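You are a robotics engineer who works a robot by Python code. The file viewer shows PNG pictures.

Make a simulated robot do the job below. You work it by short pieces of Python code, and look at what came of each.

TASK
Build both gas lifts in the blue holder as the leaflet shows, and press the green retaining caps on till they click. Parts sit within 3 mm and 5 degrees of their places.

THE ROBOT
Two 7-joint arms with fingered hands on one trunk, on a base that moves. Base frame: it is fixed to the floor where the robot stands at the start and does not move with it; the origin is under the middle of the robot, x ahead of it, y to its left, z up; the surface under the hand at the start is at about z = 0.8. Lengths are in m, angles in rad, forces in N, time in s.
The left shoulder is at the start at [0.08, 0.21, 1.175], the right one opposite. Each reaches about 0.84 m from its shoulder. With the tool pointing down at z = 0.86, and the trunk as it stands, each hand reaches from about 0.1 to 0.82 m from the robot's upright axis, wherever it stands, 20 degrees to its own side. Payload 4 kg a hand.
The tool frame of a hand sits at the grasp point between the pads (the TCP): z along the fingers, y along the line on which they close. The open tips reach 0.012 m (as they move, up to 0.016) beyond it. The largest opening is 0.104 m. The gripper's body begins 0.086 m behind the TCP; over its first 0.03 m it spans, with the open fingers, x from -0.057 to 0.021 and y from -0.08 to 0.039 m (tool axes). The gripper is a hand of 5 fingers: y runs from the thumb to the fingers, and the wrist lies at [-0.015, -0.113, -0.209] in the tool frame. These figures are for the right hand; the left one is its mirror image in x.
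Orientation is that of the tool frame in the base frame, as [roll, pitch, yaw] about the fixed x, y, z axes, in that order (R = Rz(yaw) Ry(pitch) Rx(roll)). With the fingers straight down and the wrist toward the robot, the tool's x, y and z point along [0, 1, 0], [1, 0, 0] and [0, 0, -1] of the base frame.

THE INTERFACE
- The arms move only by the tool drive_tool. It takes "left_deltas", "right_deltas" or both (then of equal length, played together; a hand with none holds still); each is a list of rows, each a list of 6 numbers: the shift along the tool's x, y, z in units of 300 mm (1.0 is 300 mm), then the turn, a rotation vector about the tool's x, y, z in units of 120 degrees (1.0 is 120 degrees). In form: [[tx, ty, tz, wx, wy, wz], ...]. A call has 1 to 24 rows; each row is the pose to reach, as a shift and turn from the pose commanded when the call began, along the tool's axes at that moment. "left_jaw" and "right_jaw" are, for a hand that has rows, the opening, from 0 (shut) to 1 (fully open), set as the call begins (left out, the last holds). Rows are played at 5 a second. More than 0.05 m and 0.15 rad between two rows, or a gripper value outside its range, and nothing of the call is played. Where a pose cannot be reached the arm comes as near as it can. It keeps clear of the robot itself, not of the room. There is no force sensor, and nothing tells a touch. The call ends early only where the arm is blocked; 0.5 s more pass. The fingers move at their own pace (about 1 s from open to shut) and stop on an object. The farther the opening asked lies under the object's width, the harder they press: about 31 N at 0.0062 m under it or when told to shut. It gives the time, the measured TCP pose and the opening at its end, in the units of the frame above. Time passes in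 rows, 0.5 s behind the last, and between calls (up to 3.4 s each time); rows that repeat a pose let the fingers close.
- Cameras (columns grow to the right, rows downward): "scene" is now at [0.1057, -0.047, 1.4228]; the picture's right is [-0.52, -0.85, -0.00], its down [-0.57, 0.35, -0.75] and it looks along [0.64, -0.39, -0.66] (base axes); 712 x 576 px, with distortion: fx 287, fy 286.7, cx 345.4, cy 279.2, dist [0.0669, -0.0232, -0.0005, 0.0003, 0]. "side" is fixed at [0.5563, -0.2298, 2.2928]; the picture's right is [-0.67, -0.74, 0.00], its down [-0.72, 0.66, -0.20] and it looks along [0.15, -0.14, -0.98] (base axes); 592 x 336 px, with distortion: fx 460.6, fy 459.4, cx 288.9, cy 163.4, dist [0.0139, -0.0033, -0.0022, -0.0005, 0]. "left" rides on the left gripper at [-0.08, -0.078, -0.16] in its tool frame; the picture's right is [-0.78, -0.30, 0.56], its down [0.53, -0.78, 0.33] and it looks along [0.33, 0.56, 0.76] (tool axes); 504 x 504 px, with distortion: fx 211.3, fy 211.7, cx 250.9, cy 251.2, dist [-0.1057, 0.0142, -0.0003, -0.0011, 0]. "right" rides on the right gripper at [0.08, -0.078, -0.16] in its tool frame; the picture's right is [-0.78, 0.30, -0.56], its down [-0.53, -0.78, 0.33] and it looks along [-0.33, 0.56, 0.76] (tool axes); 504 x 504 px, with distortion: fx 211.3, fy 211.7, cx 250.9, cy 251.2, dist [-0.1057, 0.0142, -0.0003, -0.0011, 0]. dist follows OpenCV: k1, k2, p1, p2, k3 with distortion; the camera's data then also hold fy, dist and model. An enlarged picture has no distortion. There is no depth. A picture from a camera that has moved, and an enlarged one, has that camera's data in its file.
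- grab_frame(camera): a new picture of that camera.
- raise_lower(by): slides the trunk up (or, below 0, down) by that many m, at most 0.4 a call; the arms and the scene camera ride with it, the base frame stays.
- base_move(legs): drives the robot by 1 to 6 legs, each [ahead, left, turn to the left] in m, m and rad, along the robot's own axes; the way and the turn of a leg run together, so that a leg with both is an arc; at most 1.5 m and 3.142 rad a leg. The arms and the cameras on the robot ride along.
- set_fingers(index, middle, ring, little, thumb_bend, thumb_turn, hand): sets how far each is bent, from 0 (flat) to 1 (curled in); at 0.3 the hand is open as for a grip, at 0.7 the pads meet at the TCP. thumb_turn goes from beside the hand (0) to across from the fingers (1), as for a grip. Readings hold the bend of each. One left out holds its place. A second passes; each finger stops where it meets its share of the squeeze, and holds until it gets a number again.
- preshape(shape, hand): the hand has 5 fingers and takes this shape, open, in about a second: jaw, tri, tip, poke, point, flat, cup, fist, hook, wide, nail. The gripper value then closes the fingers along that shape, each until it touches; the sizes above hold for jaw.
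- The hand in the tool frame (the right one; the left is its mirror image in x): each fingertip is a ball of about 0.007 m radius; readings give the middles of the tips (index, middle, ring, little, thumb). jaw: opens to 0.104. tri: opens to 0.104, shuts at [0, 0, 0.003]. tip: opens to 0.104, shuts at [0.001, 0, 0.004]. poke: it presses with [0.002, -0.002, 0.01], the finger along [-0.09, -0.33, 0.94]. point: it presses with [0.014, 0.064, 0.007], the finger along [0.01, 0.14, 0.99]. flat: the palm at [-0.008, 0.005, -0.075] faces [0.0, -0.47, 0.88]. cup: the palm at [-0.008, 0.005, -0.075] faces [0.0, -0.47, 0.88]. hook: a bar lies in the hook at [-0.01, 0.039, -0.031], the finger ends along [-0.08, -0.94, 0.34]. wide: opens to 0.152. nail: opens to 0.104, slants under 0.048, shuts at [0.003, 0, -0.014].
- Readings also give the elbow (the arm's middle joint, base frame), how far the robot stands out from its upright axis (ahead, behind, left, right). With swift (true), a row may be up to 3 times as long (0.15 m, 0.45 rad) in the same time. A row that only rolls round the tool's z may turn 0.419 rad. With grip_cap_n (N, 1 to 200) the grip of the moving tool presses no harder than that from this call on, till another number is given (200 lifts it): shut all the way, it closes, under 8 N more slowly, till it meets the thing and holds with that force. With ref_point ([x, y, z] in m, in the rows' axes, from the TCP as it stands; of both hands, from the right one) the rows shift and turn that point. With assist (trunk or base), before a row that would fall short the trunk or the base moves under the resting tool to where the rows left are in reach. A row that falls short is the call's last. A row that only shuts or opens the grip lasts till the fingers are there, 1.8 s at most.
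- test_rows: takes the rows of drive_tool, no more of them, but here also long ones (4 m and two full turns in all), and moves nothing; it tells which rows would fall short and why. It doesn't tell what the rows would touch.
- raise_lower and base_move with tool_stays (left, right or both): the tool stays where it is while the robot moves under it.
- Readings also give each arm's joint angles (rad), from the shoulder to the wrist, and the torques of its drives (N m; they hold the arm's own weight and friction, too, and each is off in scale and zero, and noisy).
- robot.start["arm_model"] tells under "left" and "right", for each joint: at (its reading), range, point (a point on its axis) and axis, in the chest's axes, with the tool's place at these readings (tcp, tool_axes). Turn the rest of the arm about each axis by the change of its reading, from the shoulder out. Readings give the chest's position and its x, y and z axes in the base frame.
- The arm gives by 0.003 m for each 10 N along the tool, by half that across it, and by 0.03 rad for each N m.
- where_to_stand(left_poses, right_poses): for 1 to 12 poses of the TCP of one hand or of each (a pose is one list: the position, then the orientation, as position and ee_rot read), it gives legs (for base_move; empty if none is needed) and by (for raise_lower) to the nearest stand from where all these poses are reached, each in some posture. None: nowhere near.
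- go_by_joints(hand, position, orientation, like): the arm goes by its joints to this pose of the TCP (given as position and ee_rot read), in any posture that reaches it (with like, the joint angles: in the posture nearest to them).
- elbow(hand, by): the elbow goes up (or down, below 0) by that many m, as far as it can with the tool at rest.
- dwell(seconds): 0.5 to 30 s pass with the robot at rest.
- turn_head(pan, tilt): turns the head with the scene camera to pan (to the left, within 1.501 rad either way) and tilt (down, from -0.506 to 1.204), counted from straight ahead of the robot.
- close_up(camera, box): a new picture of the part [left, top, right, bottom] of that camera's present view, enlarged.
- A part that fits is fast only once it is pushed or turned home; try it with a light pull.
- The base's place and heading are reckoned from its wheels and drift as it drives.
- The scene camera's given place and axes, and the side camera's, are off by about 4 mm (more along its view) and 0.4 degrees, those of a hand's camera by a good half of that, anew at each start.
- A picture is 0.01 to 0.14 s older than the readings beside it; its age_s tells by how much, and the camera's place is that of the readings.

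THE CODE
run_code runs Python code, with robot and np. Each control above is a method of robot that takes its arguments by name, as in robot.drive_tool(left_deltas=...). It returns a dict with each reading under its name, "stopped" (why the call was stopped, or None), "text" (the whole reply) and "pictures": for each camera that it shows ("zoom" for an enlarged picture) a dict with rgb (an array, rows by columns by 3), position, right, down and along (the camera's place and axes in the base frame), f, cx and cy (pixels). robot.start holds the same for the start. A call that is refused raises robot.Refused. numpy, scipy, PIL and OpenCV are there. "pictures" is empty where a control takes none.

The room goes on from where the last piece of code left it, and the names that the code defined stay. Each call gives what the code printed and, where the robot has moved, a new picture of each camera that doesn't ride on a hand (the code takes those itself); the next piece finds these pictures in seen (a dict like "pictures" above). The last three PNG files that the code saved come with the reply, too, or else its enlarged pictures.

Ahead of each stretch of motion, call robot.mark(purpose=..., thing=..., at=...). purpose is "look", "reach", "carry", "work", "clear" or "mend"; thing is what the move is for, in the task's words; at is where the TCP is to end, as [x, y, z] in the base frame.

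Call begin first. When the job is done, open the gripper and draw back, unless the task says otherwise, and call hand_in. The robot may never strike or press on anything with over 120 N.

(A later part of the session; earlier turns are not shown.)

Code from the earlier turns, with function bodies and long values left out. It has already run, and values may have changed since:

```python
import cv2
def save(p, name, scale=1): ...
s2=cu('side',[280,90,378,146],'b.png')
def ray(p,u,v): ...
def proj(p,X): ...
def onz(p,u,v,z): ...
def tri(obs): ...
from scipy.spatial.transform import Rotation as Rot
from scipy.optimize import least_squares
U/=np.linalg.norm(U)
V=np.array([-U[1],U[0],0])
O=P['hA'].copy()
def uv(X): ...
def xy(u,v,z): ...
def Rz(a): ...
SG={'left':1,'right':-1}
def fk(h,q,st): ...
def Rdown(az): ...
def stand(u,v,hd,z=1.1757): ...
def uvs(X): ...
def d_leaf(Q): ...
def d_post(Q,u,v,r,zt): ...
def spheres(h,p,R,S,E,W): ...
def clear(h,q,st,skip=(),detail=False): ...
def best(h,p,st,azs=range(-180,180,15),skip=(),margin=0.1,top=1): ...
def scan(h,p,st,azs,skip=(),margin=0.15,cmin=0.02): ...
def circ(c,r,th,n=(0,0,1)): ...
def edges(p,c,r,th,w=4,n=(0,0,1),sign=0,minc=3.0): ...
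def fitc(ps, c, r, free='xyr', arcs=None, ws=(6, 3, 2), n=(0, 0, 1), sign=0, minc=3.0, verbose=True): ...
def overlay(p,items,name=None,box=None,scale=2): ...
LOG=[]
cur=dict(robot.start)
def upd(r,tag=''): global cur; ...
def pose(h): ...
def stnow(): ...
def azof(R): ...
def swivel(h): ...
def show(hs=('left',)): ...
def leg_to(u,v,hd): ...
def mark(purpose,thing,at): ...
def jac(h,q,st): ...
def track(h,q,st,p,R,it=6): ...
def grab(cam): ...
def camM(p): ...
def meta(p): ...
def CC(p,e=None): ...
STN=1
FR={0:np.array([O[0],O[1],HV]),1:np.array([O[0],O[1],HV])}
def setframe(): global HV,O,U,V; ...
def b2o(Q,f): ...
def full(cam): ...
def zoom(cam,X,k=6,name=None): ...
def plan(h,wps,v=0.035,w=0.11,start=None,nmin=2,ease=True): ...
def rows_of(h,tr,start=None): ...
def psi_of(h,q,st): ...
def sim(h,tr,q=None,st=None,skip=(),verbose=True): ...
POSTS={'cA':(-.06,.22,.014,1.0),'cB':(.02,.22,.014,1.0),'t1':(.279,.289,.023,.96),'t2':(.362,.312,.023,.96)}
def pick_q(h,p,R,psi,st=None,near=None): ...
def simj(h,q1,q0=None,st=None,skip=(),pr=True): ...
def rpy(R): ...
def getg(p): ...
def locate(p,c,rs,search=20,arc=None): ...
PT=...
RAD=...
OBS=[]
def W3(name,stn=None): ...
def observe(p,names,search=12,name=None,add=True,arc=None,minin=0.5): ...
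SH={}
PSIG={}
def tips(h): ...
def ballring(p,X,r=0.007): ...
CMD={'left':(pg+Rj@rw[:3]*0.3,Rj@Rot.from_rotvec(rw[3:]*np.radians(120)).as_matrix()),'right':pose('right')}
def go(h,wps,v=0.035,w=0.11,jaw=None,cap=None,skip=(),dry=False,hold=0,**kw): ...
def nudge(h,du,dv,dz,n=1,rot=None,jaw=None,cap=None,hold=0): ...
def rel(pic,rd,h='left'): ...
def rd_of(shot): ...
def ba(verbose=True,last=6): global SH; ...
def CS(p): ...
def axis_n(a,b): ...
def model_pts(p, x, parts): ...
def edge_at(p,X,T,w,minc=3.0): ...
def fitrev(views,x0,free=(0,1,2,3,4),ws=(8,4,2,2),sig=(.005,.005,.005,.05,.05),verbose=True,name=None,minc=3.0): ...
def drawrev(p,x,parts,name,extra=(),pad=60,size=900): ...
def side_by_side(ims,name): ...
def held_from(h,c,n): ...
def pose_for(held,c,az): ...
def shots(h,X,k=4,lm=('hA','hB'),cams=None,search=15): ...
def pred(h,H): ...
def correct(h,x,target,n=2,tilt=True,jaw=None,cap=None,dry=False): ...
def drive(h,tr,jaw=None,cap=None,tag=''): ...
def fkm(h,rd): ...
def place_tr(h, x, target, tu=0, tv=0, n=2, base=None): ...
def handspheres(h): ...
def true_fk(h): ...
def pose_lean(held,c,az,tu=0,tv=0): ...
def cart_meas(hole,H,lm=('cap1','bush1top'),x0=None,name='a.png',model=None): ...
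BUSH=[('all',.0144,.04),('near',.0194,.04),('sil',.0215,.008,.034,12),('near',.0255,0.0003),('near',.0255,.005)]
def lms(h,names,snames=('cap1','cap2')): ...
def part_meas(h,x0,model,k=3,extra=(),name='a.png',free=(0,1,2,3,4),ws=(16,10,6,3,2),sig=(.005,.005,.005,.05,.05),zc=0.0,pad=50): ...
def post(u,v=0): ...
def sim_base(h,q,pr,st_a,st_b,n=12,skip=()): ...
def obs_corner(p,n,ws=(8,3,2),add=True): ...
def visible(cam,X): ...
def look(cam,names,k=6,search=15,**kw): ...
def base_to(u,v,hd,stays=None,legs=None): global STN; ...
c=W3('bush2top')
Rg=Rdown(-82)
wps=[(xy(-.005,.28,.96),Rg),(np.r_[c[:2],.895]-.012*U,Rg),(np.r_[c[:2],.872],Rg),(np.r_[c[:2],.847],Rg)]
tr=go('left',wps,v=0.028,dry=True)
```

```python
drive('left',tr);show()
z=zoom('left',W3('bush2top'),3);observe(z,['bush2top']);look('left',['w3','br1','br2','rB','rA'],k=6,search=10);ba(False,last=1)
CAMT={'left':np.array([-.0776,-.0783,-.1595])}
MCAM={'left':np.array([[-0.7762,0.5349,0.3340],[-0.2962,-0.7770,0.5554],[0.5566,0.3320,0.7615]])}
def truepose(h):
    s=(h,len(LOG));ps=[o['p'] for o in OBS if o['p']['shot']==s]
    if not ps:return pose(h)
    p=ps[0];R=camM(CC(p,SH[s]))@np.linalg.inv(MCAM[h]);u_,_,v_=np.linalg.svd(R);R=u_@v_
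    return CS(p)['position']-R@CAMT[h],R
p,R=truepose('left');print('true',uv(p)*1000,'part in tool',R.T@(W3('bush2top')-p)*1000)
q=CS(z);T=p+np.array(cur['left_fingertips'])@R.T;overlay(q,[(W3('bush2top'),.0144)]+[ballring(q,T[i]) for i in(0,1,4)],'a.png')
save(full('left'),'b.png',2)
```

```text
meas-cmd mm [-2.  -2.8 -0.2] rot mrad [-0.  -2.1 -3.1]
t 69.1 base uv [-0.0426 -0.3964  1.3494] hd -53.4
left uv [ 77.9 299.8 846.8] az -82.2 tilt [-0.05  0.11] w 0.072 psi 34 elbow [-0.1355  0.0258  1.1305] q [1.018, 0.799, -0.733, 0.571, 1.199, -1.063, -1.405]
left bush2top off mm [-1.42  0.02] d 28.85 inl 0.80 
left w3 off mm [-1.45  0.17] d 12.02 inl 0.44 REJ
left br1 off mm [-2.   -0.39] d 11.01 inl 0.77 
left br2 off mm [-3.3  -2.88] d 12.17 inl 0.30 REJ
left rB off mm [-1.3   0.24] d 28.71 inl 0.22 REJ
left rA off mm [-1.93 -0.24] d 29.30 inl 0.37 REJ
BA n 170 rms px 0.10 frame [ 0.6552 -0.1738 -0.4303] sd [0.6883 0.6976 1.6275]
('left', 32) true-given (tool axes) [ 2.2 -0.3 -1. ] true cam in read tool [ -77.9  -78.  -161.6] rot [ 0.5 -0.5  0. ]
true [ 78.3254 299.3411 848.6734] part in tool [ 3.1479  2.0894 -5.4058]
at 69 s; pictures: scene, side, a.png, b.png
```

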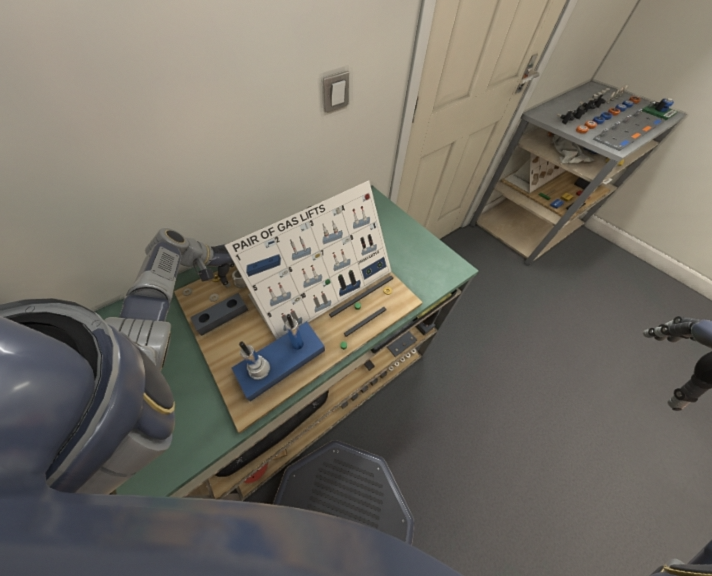

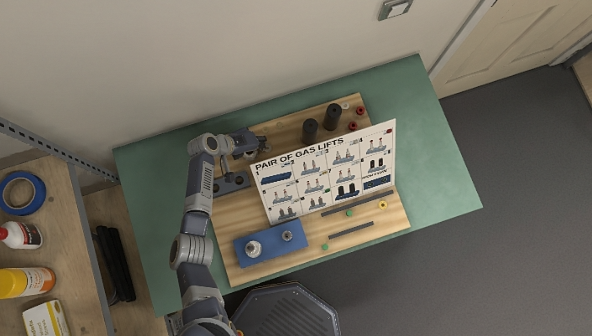

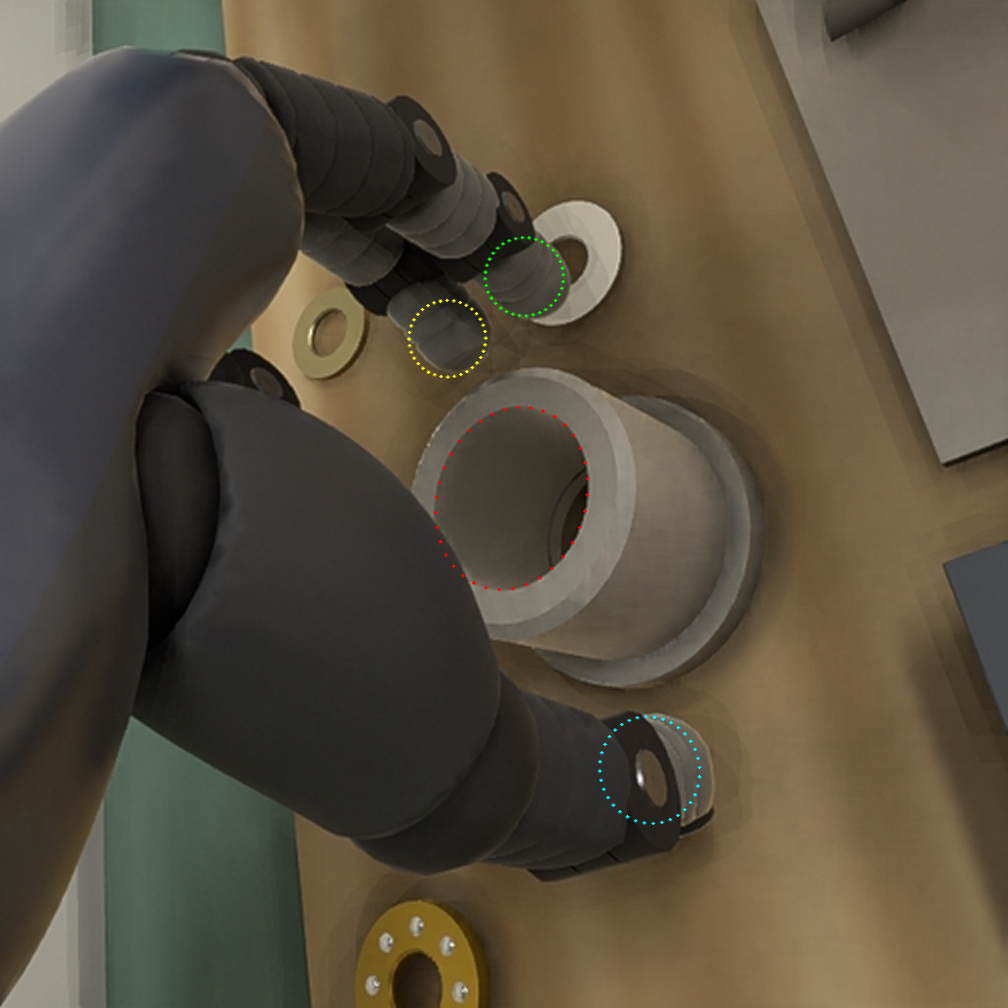

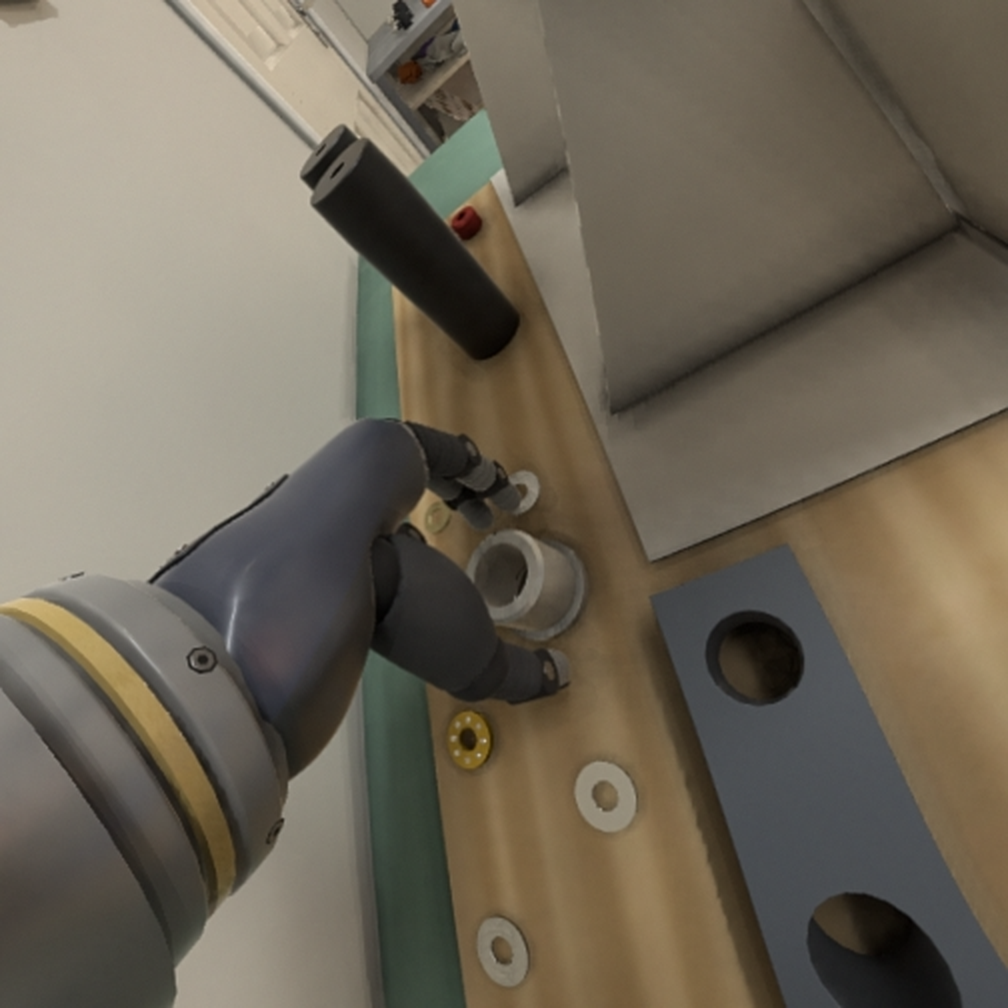

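```python
look('left',['w2','w1','bearB','red2'],k=4,search=10);ba(False,last=1)
ztl=zoom('left',xy(.30,.295,.90),3,'b.png');getg(ztl);getg(s2)
_s=STN;_O,_U,_V=O.copy(),U.copy(),V.copy()
def side_in_now(p):
    # side picture re-expressed in the present odometry frame
    q=CC(p);f0,f1=FR[0],FR[STN];Q=Rz(f1[2]-f0[2]);q['position']=np.r_[f1[:2],0]+Q@(q['position']-np.r_[f0[:2],0])
    for k in('right','down','along'):q[k]=Q@q[k]
    return q
qs=side_in_now(s2);ql=CS(ztl)
X,e=tri([(qs,186,212),(CS(full('left')),337/2,167/2)]);print('t1',uv(X),e);t1c=X
X,e=tri([(qs,327,121),(CS(full('left')),323/2,149/2)]);print('t2',uv(X),e);t2c=X
t1c,r_=fitc([qs,ql],t1c,.0055,'xyzr',ws=(5,3,2));print(fitc([qs,ql],t1c,.024,'r',ws=(5,3,2)))
fitc([qs],t2c*[1,1,0]+[0,0,t1c[2]],.0055,'xyr',ws=(5,3,2))
i1=overlay(ql,[(t1c,.024),(t1c,.0055),(np.r_[t1c[:2],.814],.024)],scale=2)
gl=CS(full('left'));a=onz(gl,612/2,413/2,.817);b=onz(gl,957/2,227/2,.817);print('strut foot',uv(a),uv(b),'2nd',uv(onz(gl,515/2,205/2,.817)))
for px in((597,320),(567,160),(537,0)):
    o,d=ray(gl,px[0]/2,px[1]/2);t=(uv(a)[0]-uv(o)[0])/(d@U);print(uv(o+t*d))
zb=zoom('left',W3('bearB'),4);side_by_side([i1,cv2.resize(zb['rgb'],None,fx=1.5,fy=1.5)],'b.png')
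c=W3('bush2top');nudge('left',2.5,2.8,-1.5,n=2,jaw=0,cap=12,hold=3);print(cur['left_fingertips'])
```

```text
left w2 off mm [-1.54 -0.11] d 11.95 inl 0.72 
left w1 off mm [-1.2  -0.78] d 11.11 inl 0.72 
left bearB off mm [-1.81 -0.8 ] d 10.86 inl 1.00 
red2 fail
BA n 173 rms px 0.11 frame [ 0.6552 -0.1736 -0.43  ] sd [0.684  0.6906 1.6069]
('left', 32) true-given (tool axes) [2.6 0.2 0.3] true cam in read tool [ -77.6  -77.5 -160.3] rot [ 1.2 -1.3 -0.5]
t1 [0.2805 0.2911 0.9584] [0.3, 0.3]
t2 [0.3646 0.3143 0.9566] [0.7, 0.7]
fit [280.6  291.89 957.39] d=10.70 n [56, 90] inl 140 mad 0.17
fit [280.6  291.89 957.39] d=45.17 n [86, 83] inl 111 mad 0.39
(array([ 0.8035, -0.5504,  0.9574]), np.float64(0.02258251193667964))
fit [364.24 314.95 957.39] d=11.04 n [90] inl 90 mad 0.05
strut foot [0.1563 0.2354 0.817 ] [0.155  0.0604 0.817 ] 2nd [0.4119 0.2354 0.817 ]
[0.1563 0.2177 0.8785]
[0.1563 0.2004 0.9397]
[0.1563 0.1891 0.9764]
  meas-cmd mm [ 0.8 -1.8  0.4] rot mrad [-0.  -2.1 -4.1]
t 70.6 base uv [-0.0424 -0.3963  1.3494] hd -53.5
left uv [ 83.8 303.7 845.9] az -82.3 tilt [-0.05  0.11] w 0.0346 psi 34 elbow [-0.1305  0.026   1.1316] q [0.993, 0.813, -0.724, 0.532, 1.21, -1.051, -1.417]
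[[-0.0097, 0.0219, 0.0043], [0.0088, 0.0211, 0.005], [0.0248, -0.0075, -0.0554], [0.0362, -0.0086, -0.0622], [-0.0001, -0.0315, 0.0042]]
at 71 s; pictures: scene, side, b.png
```

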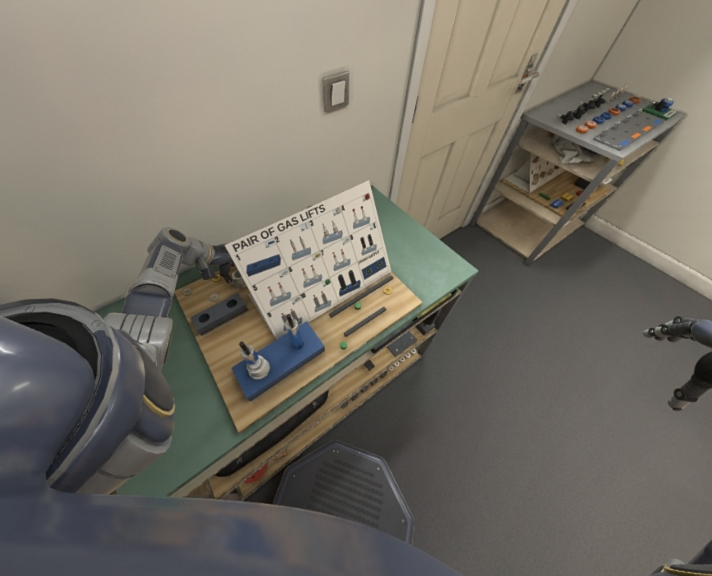

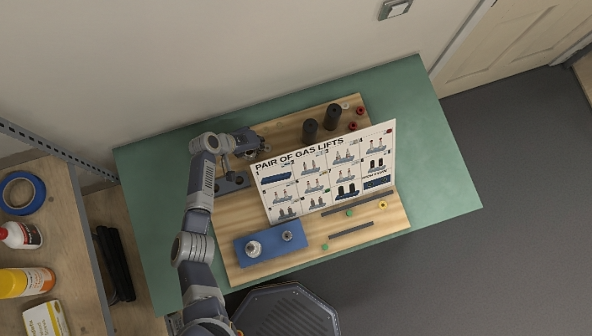

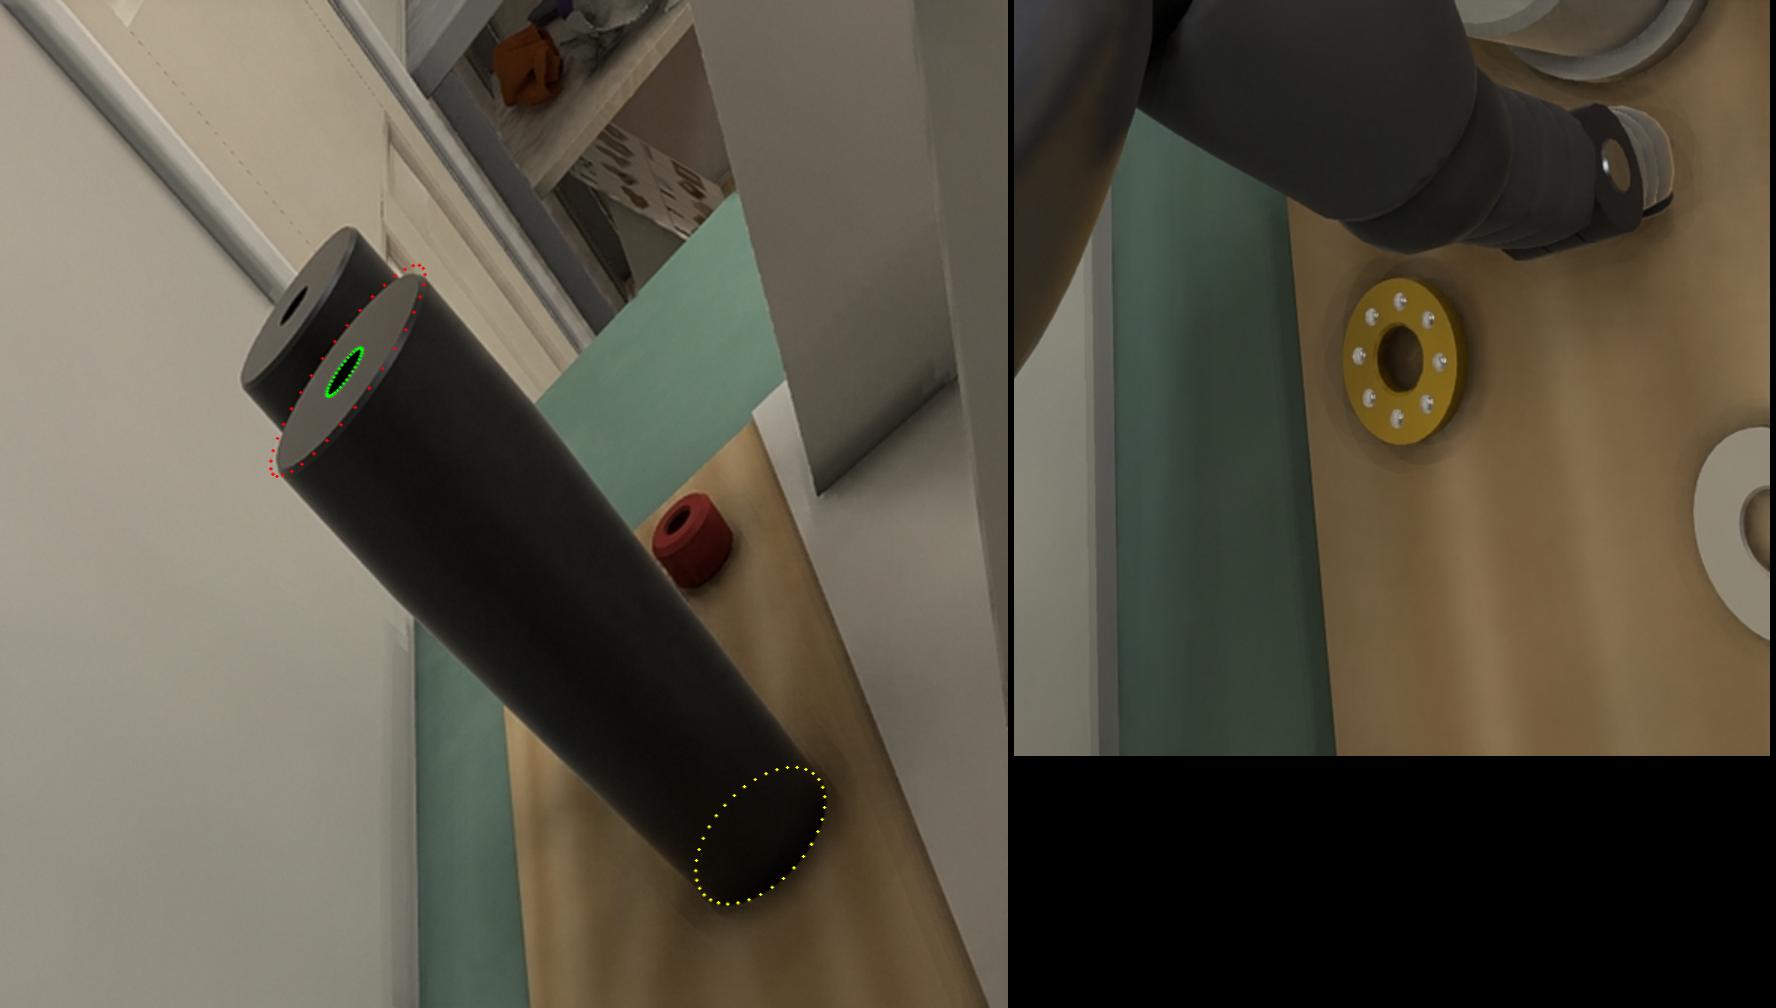

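```python
POSTS['t1']=(.2806,.2919,.024,.958);POSTS['t2']=(.3642,.315,.024,.958)
def ride(pr,sa,sb):
    Q=Rz(sb[2]-sa[2]);return np.array([sb[0],sb[1],sb[3]])+Q@(pr[0]-[sa[0],sa[1],sa[3]]),Q@pr[1]
def arc(sa,sb,n=12):
    th=sb[2]-sa[2];d=np.array(sb[:2])-sa[:2];out=[]
    for t in np.linspace(0,1,n):
        dd=d*t if abs(th)<1e-4 else Rz((t-1)*th/2)[:2,:2]@d*np.sin(t*th/2)/np.sin(th/2)
        out.append((sa[0]+dd[0],sa[1]+dd[1],sa[2]+t*th,sa[3]+t*(sb[3]-sa[3])))
    return out
def sim_ride(h,q,sa,sb,skip=(),pr=True):
    Dm={};ps=[]
    for s in arc(sa,sb):
        ps.append(np.r_[uv(fk(h,q,s)[0]),uv([s[0],s[1],0])[:2]])
        for k,d in clear(h,q,s,skip,True).items():Dm[k]=min(Dm.get(k,9),d)
    if pr:print(np.round(np.array(ps)[[0,2,4,6,8,11]],3))
    print(h,'ride',{k:round(float(d),3) for k,d in Dm.items() if d<0.1})
zc=stnow()[3];M2=stand(.25,-.55,-30,zc)
endp=(xy(.105,.012,1.062),Rdown(-80));pre=ride(endp,M2,stnow());print(uv(pre[0]),azof(pre[1]))
p0,R0c=CMD['left']
wps=[(p0+[0,0,.03]-.004*U,R0c),(xy(0,.283,.95),Rdown(-86)),(xy(-.025,.21,1.03),Rdown(-95)),pre]
tr=go('left',wps,v=0.03,dry=True);q=sim('left',tr);print(np.round(uvs(np.array([t[0] for t in tr])),3))
sim_ride('left',q,stnow(),M2)
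q2=sim('left',plan('left',[(xy(.11,0,1.05),Rdown(-80)),(xy(.11,0,.945),Rdown(-80))],start=endp),q,M2)
```

```text
[0.0483 0.177  1.062 ] -103.45449865423252
rows 14 err 0.0000 lim 0.22 psi 31 q [ 1.36  0.77 -0.82  1.52  1.23 -1.77 -1.08] {'leaf': 0.013}
rows 14 err 0.0000 lim 0.22 psi 31 q [ 1.36  0.77 -0.82  1.52  1.23 -1.77 -1.08] {'leaf': 0.013}
[[ 0.082  0.306  0.862]
 [ 0.074  0.305  0.888]
 [ 0.055  0.3    0.907]
 [ 0.033  0.294  0.922]
 [ 0.012  0.288  0.938]
 [-0.006  0.279  0.958]
 [-0.017  0.265  0.978]
 [-0.024  0.247  0.997]
 [-0.028  0.227  1.015]
 [-0.023  0.207  1.033]
 [-0.005  0.193  1.047]
 [ 0.02   0.184  1.056]
 [ 0.039  0.179  1.06 ]
 [ 0.048  0.177  1.062]]
[[ 0.048  0.177  1.062 -0.042 -0.396]
 [ 0.054  0.145  1.062  0.006 -0.433]
 [ 0.061  0.114  1.062  0.056 -0.466]
 [ 0.071  0.084  1.062  0.109 -0.495]
 [ 0.083  0.054  1.062  0.164 -0.52 ]
 [ 0.105  0.012  1.062  0.25  -0.55 ]]
left ride {'leaf': 0.017, 'B': 0.048, 'A': 0.067}
rows 6 err 0.0000 lim 0.24 psi 28 q [ 1.43  0.55 -0.93  1.4   1.07 -1.59 -1.32] {'B': -0.004, 'A': 0.031}
at 71 s; pictures: none, as the robot has not moved
```

```python
M2=stand(.24,-.52,-30,zc)
pre=(xy(-.02,.15,1.062),Rdown(-98));endp=ride(pre,stnow(),M2);print(uv(endp[0]),azof(endp[1]))
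wps=[(p0+[0,0,.03]-.004*U,R0c),(xy(0,.283,.95),Rdown(-86)),(xy(-.025,.215,1.025),Rdown(-93)),pre]
tr=go('left',wps,v=0.03,dry=True);q=sim('left',tr)
sim_ride('left',q,stnow(),M2)
q2=sim('left',plan('left',[(xy(.11,0,1.055),Rdown(-80)),(xy(.11,0,.945),Rdown(-80))],start=endp),q,M2)
mark('carry','second guide bushing',xy(.11,0,.945))
drive('left',tr);show()
H=(np.array([0.0005,-0.002,0.032]),np.array([0,0,-1.]))
x,zl,zs=part_meas('left',pred('left',H),BUSH,zc=0.01)
```

```text
[ 0.0431 -0.0099  1.062 ] -74.54550134576748
rows 13 err 0.0000 lim 0.12 psi 27 q [ 1.59  0.66 -0.81  1.68  1.21 -1.88 -1.1 ] {'leaf': 0.039}
rows 13 err 0.0000 lim 0.12 psi 27 q [ 1.59  0.66 -0.81  1.68  1.21 -1.88 -1.1 ] {'leaf': 0.039}
[[-0.02   0.15   1.062 -0.042 -0.396]
 [-0.013  0.119  1.062  0.005 -0.427]
 [-0.005  0.089  1.062  0.054 -0.455]
 [ 0.006  0.059  1.062  0.105 -0.478]
 [ 0.019  0.031  1.062  0.158 -0.498]
 [ 0.043 -0.01   1.062  0.24  -0.52 ]]
left ride {'leaf': 0.062, 'shelf': 0.1, 'B': 0.046, 'A': 0.04}
rows 7 err 0.0000 lim 0.14 psi 24 q [ 1.53  0.45 -0.97  1.53  1.01 -1.63 -1.31] {'B': -0.004, 'A': 0.031}
  meas-cmd mm [-2.4 -1.9  0. ] rot mrad [1.1 2.8 5.7]
t 73.7 base uv [-0.0424 -0.3963  1.351 ] hd -53.5
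left uv [ -22.4  148.1 1062. ] az -97.7 tilt [ 0.01 -0.17] w 0.032 psi 27 elbow [-0.2217 -0.0569  1.1036] q [1.606, 0.654, -0.812, 1.693, 1.215, -1.89, -1.093]
rev [ -26.37  149.09 1031.52] tilt deg [1.66 3.2 ] inl 184 of 348
at 74 s; pictures: scene, side, a.png
```

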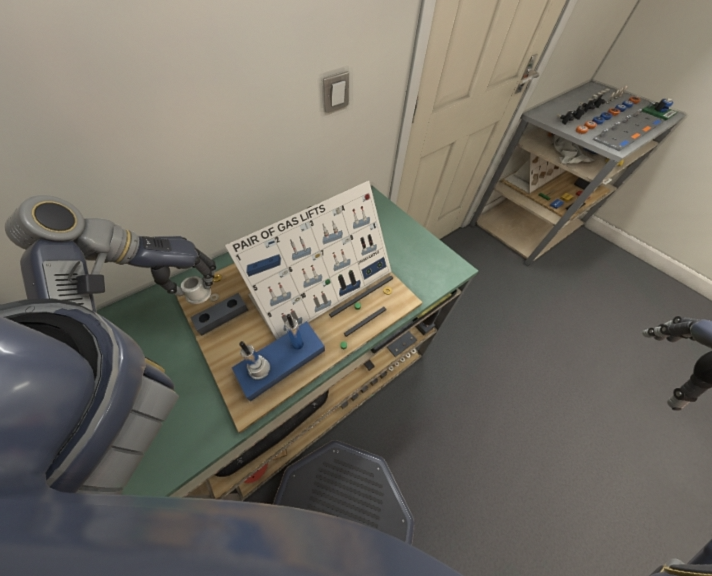

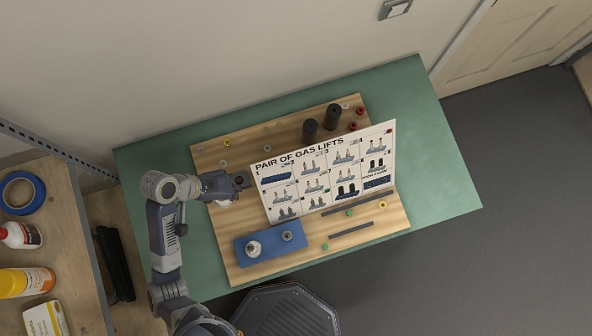

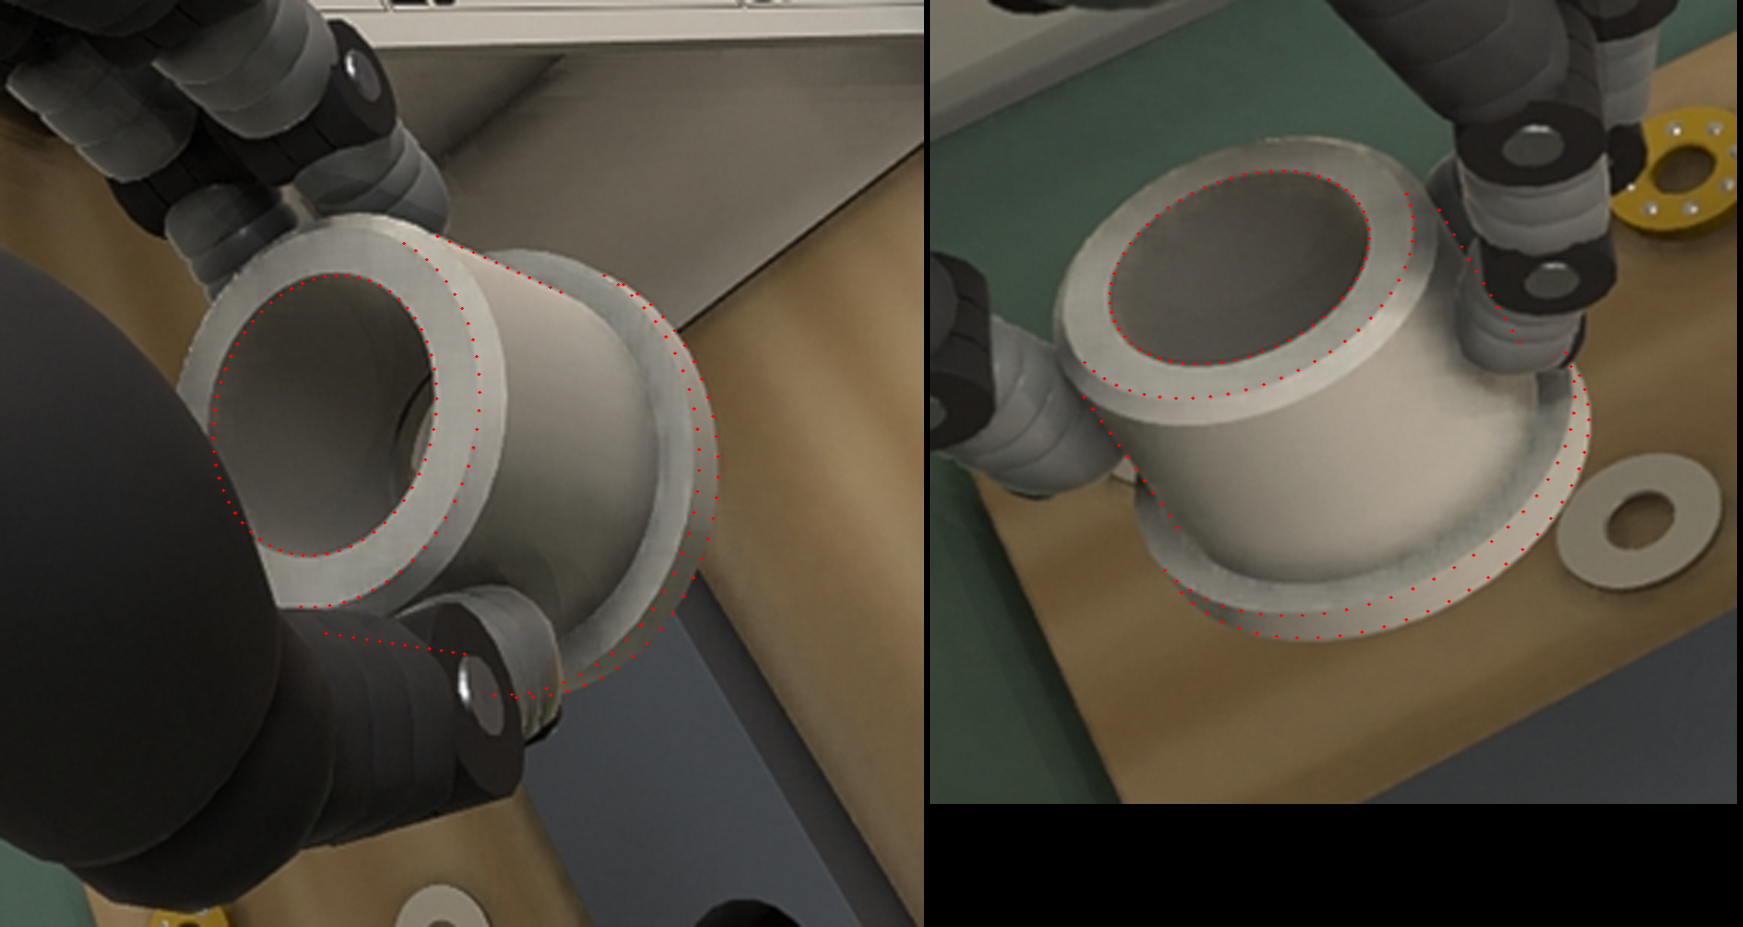

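```python
H=held_from('left',x[:3],axis_n(*x[3:]))
r=base_to(.25,-.53,-30)
def reloc(h=None,hn=(),sn=('rA','rB','cap1','cap2','bearF'),sk=('kBL','kFL','kFR')):
    look('scene',sn,search=35);ba(False,last=0);look('scene',sk,search=4)
    if h:look(h,hn,search=10)
    ba(False,last=2)
reloc('left',('cap1','cap2','kFR','kFL','rB'));show()
```

```text
t 75.9 base uv [ 0.2428 -0.5309  1.3516] hd -30.5
left uv [  47.9  -18.1 1063.1] az -74.9 tilt [ 0.16 -0.25] w 0.032 psi 27 elbow [-0.0599 -0.2852  1.1034] q [1.602, 0.658, -0.81, 1.693, 1.215, -1.89, -1.089]
right uv [ 810.9 -382.6 1109.1] az -30.6 tilt [-0.05 -0.08] w 0.1036 psi 24 elbow [ 0.6196 -0.634   1.1015] q [1.36, 0.646, -0.731, 1.897, 0.773, -1.696, -0.232]
left meas-cmd [-2.3  1.   1.1] [-0.7  5.2  1.7]
right meas-cmd [-3.7 -0.5  0.8] [-2.8  0.5 -3. ]
scene rA off mm [-6.56 -0.26] d 29.10 inl 0.64 
scene rB off mm [-6.27  0.33] d 28.91 inl 0.67 
scene cap1 off mm [-4.22  1.31] d 18.47 inl 0.89 
scene cap2 off mm [-5.    2.03] d 18.51 inl 0.89 
scene bearF off mm [-4.64  2.75] d 11.33 inl 1.00 
BA n 178 rms px 0.11 frame [ 0.6566 -0.1693 -0.4233] sd [0.9201 1.0229 1.787 ]
scene kBL off mm [-0.13  0.07] 9 20 REJ
scene kFL off mm [-0.29  0.03] 20 20 
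scene kFR off mm [0.04 0.13] 20 20 
left cap1 off mm [0.69 0.22] d 18.04 inl 0.79 
left cap2 off mm [1.07 0.54] d 17.90 inl 0.94 
left kFR off mm [0.44 0.47] 19 20 
left kFL off mm [-0.24  0.15] 20 19 
left rB off mm [-0.3   1.03] d 29.19 inl 0.83 
BA n 185 rms px 0.11 frame [ 0.6565 -0.1691 -0.423 ] sd [0.7619 0.8376 1.6082]
('scene', 35) [-0.02  0.04  0.09 -0.3   0.11 -0.28]
('left', 35) true-given (tool axes) [ 2.5 -0.7  1.2] true cam in read tool [ -78.4  -78.3 -159.9] rot [-0.1  0.2  0.5]
t 75.9 base uv [ 0.2437 -0.5319  1.3516] hd -30.9
left uv [  52.4  -17.8 1063.1] az -75.3 tilt [ 0.16 -0.25] w 0.032 psi 27 elbow [-0.0572 -0.2841  1.1034] q [1.602, 0.658, -0.81, 1.693, 1.215, -1.89, -1.089]
at 76 s; pictures: scene, side, 363_zoom.png, 364_zoom.png, 365_zoom.png
```

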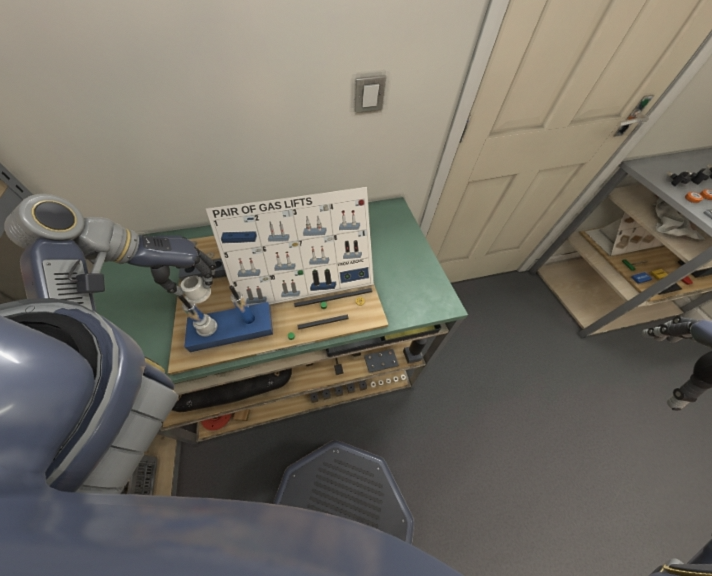

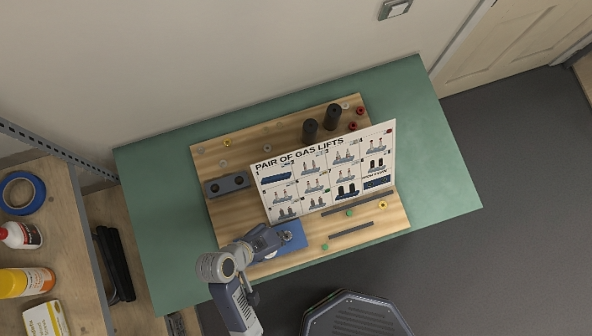

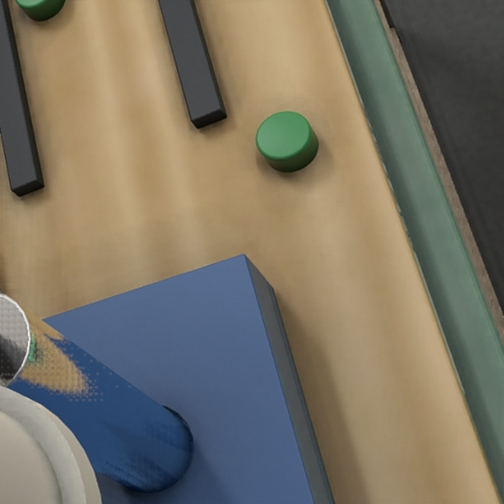

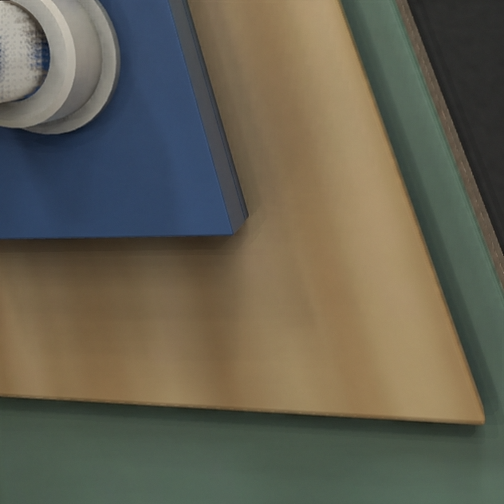

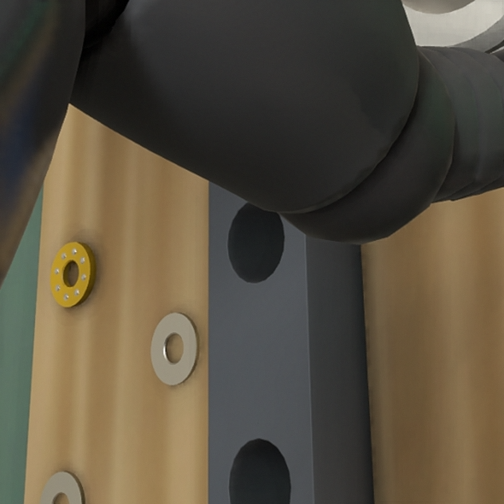

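```python
x,zl,zs=part_meas('left',pred('left',H),BUSH,zc=0.01,ws=(8,4,3,2),name='b.png')
POSTM=[('sil',.005,.004,.036,14),('near',.0138,0),('far',.0138,0)]
def post_meas(u,cams,model=POSTM,z=.9692,free=(0,1),name=None):
    zz=[zoom(c_,xy(u,0,z+.015),4 if c_!='scene' else 6) for c_ in cams];[getg(z_) for z_ in zz]
    xp=fitrev([(CS(z_),model) for z_ in zz],np.r_[xy(u,0,z),0,0],free=free,ws=(6,3,2))
    if name:side_by_side([drawrev(CS(z_),xp,model,None,[(xp[:3]+[0,0,1.011-z],.0033)],size=800,pad=40) for z_ in zz],name)
    return xp
xp=post_meas(.11,('left','scene'),free=(0,1,2),name='c.png')
def via_top(h,x,target,zsafe,v=0.025,tu=0,tv=0):
    # level move to above the target, settle on the axis, then straight down
    top=np.r_[target[:2],zsafe];a=place_tr(h,x,top,tu,tv,1)[0];b=place_tr(h,x,target,tu,tv,1)[0]
    t1=plan(h,[a],v,start=CMD[h]);d=zsafe-target[2];n=max(2,int(np.ceil(d/.016))+1);f=np.linspace(0,1,n+1)[1:];f=f*f*(3-2*f)
    return t1+[(a[0]+(b[0]-a[0])*k,b[1]) for k in f]
tr=via_top('left',x,np.r_[xp[:2],.9728],1.024);sim('left',tr);H=held_from('left',x[:3],axis_n(*x[3:]))
drive('left',tr);show()
lms('left',('cap1','cap2','kFL'))
x,zl,zs=part_meas('left',pred('left',H),BUSH,extra=[(xp[:3],.014),(xp[:3]+[0,0,.042],.0033)],zc=0.01,ws=(8,4,3,2))
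```

```text
rev [  48.21  -20.61 1032.47] tilt deg [-0.05  3.48] inl 235 of 348
rev [109.49  -0.09 969.52] tilt deg [0. 0.] inl 94 of 176
rows 10 err 0.0000 lim 0.15 psi 24 q [ 1.53  0.49 -0.92  1.67  1.03 -1.66 -1.15] {'B': 0.017, 'A': 0.049}
  meas-cmd mm [ 2. -2.  2.] rot mrad [-0.8  2.1 -0.8]
t 78.2 base uv [ 0.244  -0.532   1.3514] hd -30.9
left uv [ 118.    -2.1 1004.4] az -75.5 tilt [0.04 3.38] w 0.0316 psi 23 elbow [-0.01   -0.2976  1.0774] q [1.531, 0.475, -0.899, 1.695, 1.026, -1.689, -1.15]
left cap1 off mm [-0.38 -0.22] d 17.92 inl 0.76 
left cap2 off mm [-0.62 -0.35] d 17.77 inl 0.86 
left kFL off mm [-0.69 -0.32] 16 20 
scene cap1 off mm [0.1  0.36] d 18.49 inl 0.90 
scene cap2 off mm [-0.19  0.43] d 18.54 inl 0.88 
BA n 190 rms px 0.12 frame [ 0.6565 -0.169  -0.4226] sd [0.6669 0.7073 1.5346]
('scene', 36) [ 0.    0.05 -0.08 -0.21  0.08  0.13]
('left', 36) true-given (tool axes) [ 2.8 -0.6  0.3] true cam in read tool [ -77.3  -78.3 -160.3] rot [ 0.5 -0.6 -0.1]
rev [113.78  -2.89 973.59] tilt deg [0.03 1.2 ] inl 241 of 348
at 78 s; pictures: scene, side, b.png, c.png, a.png
```

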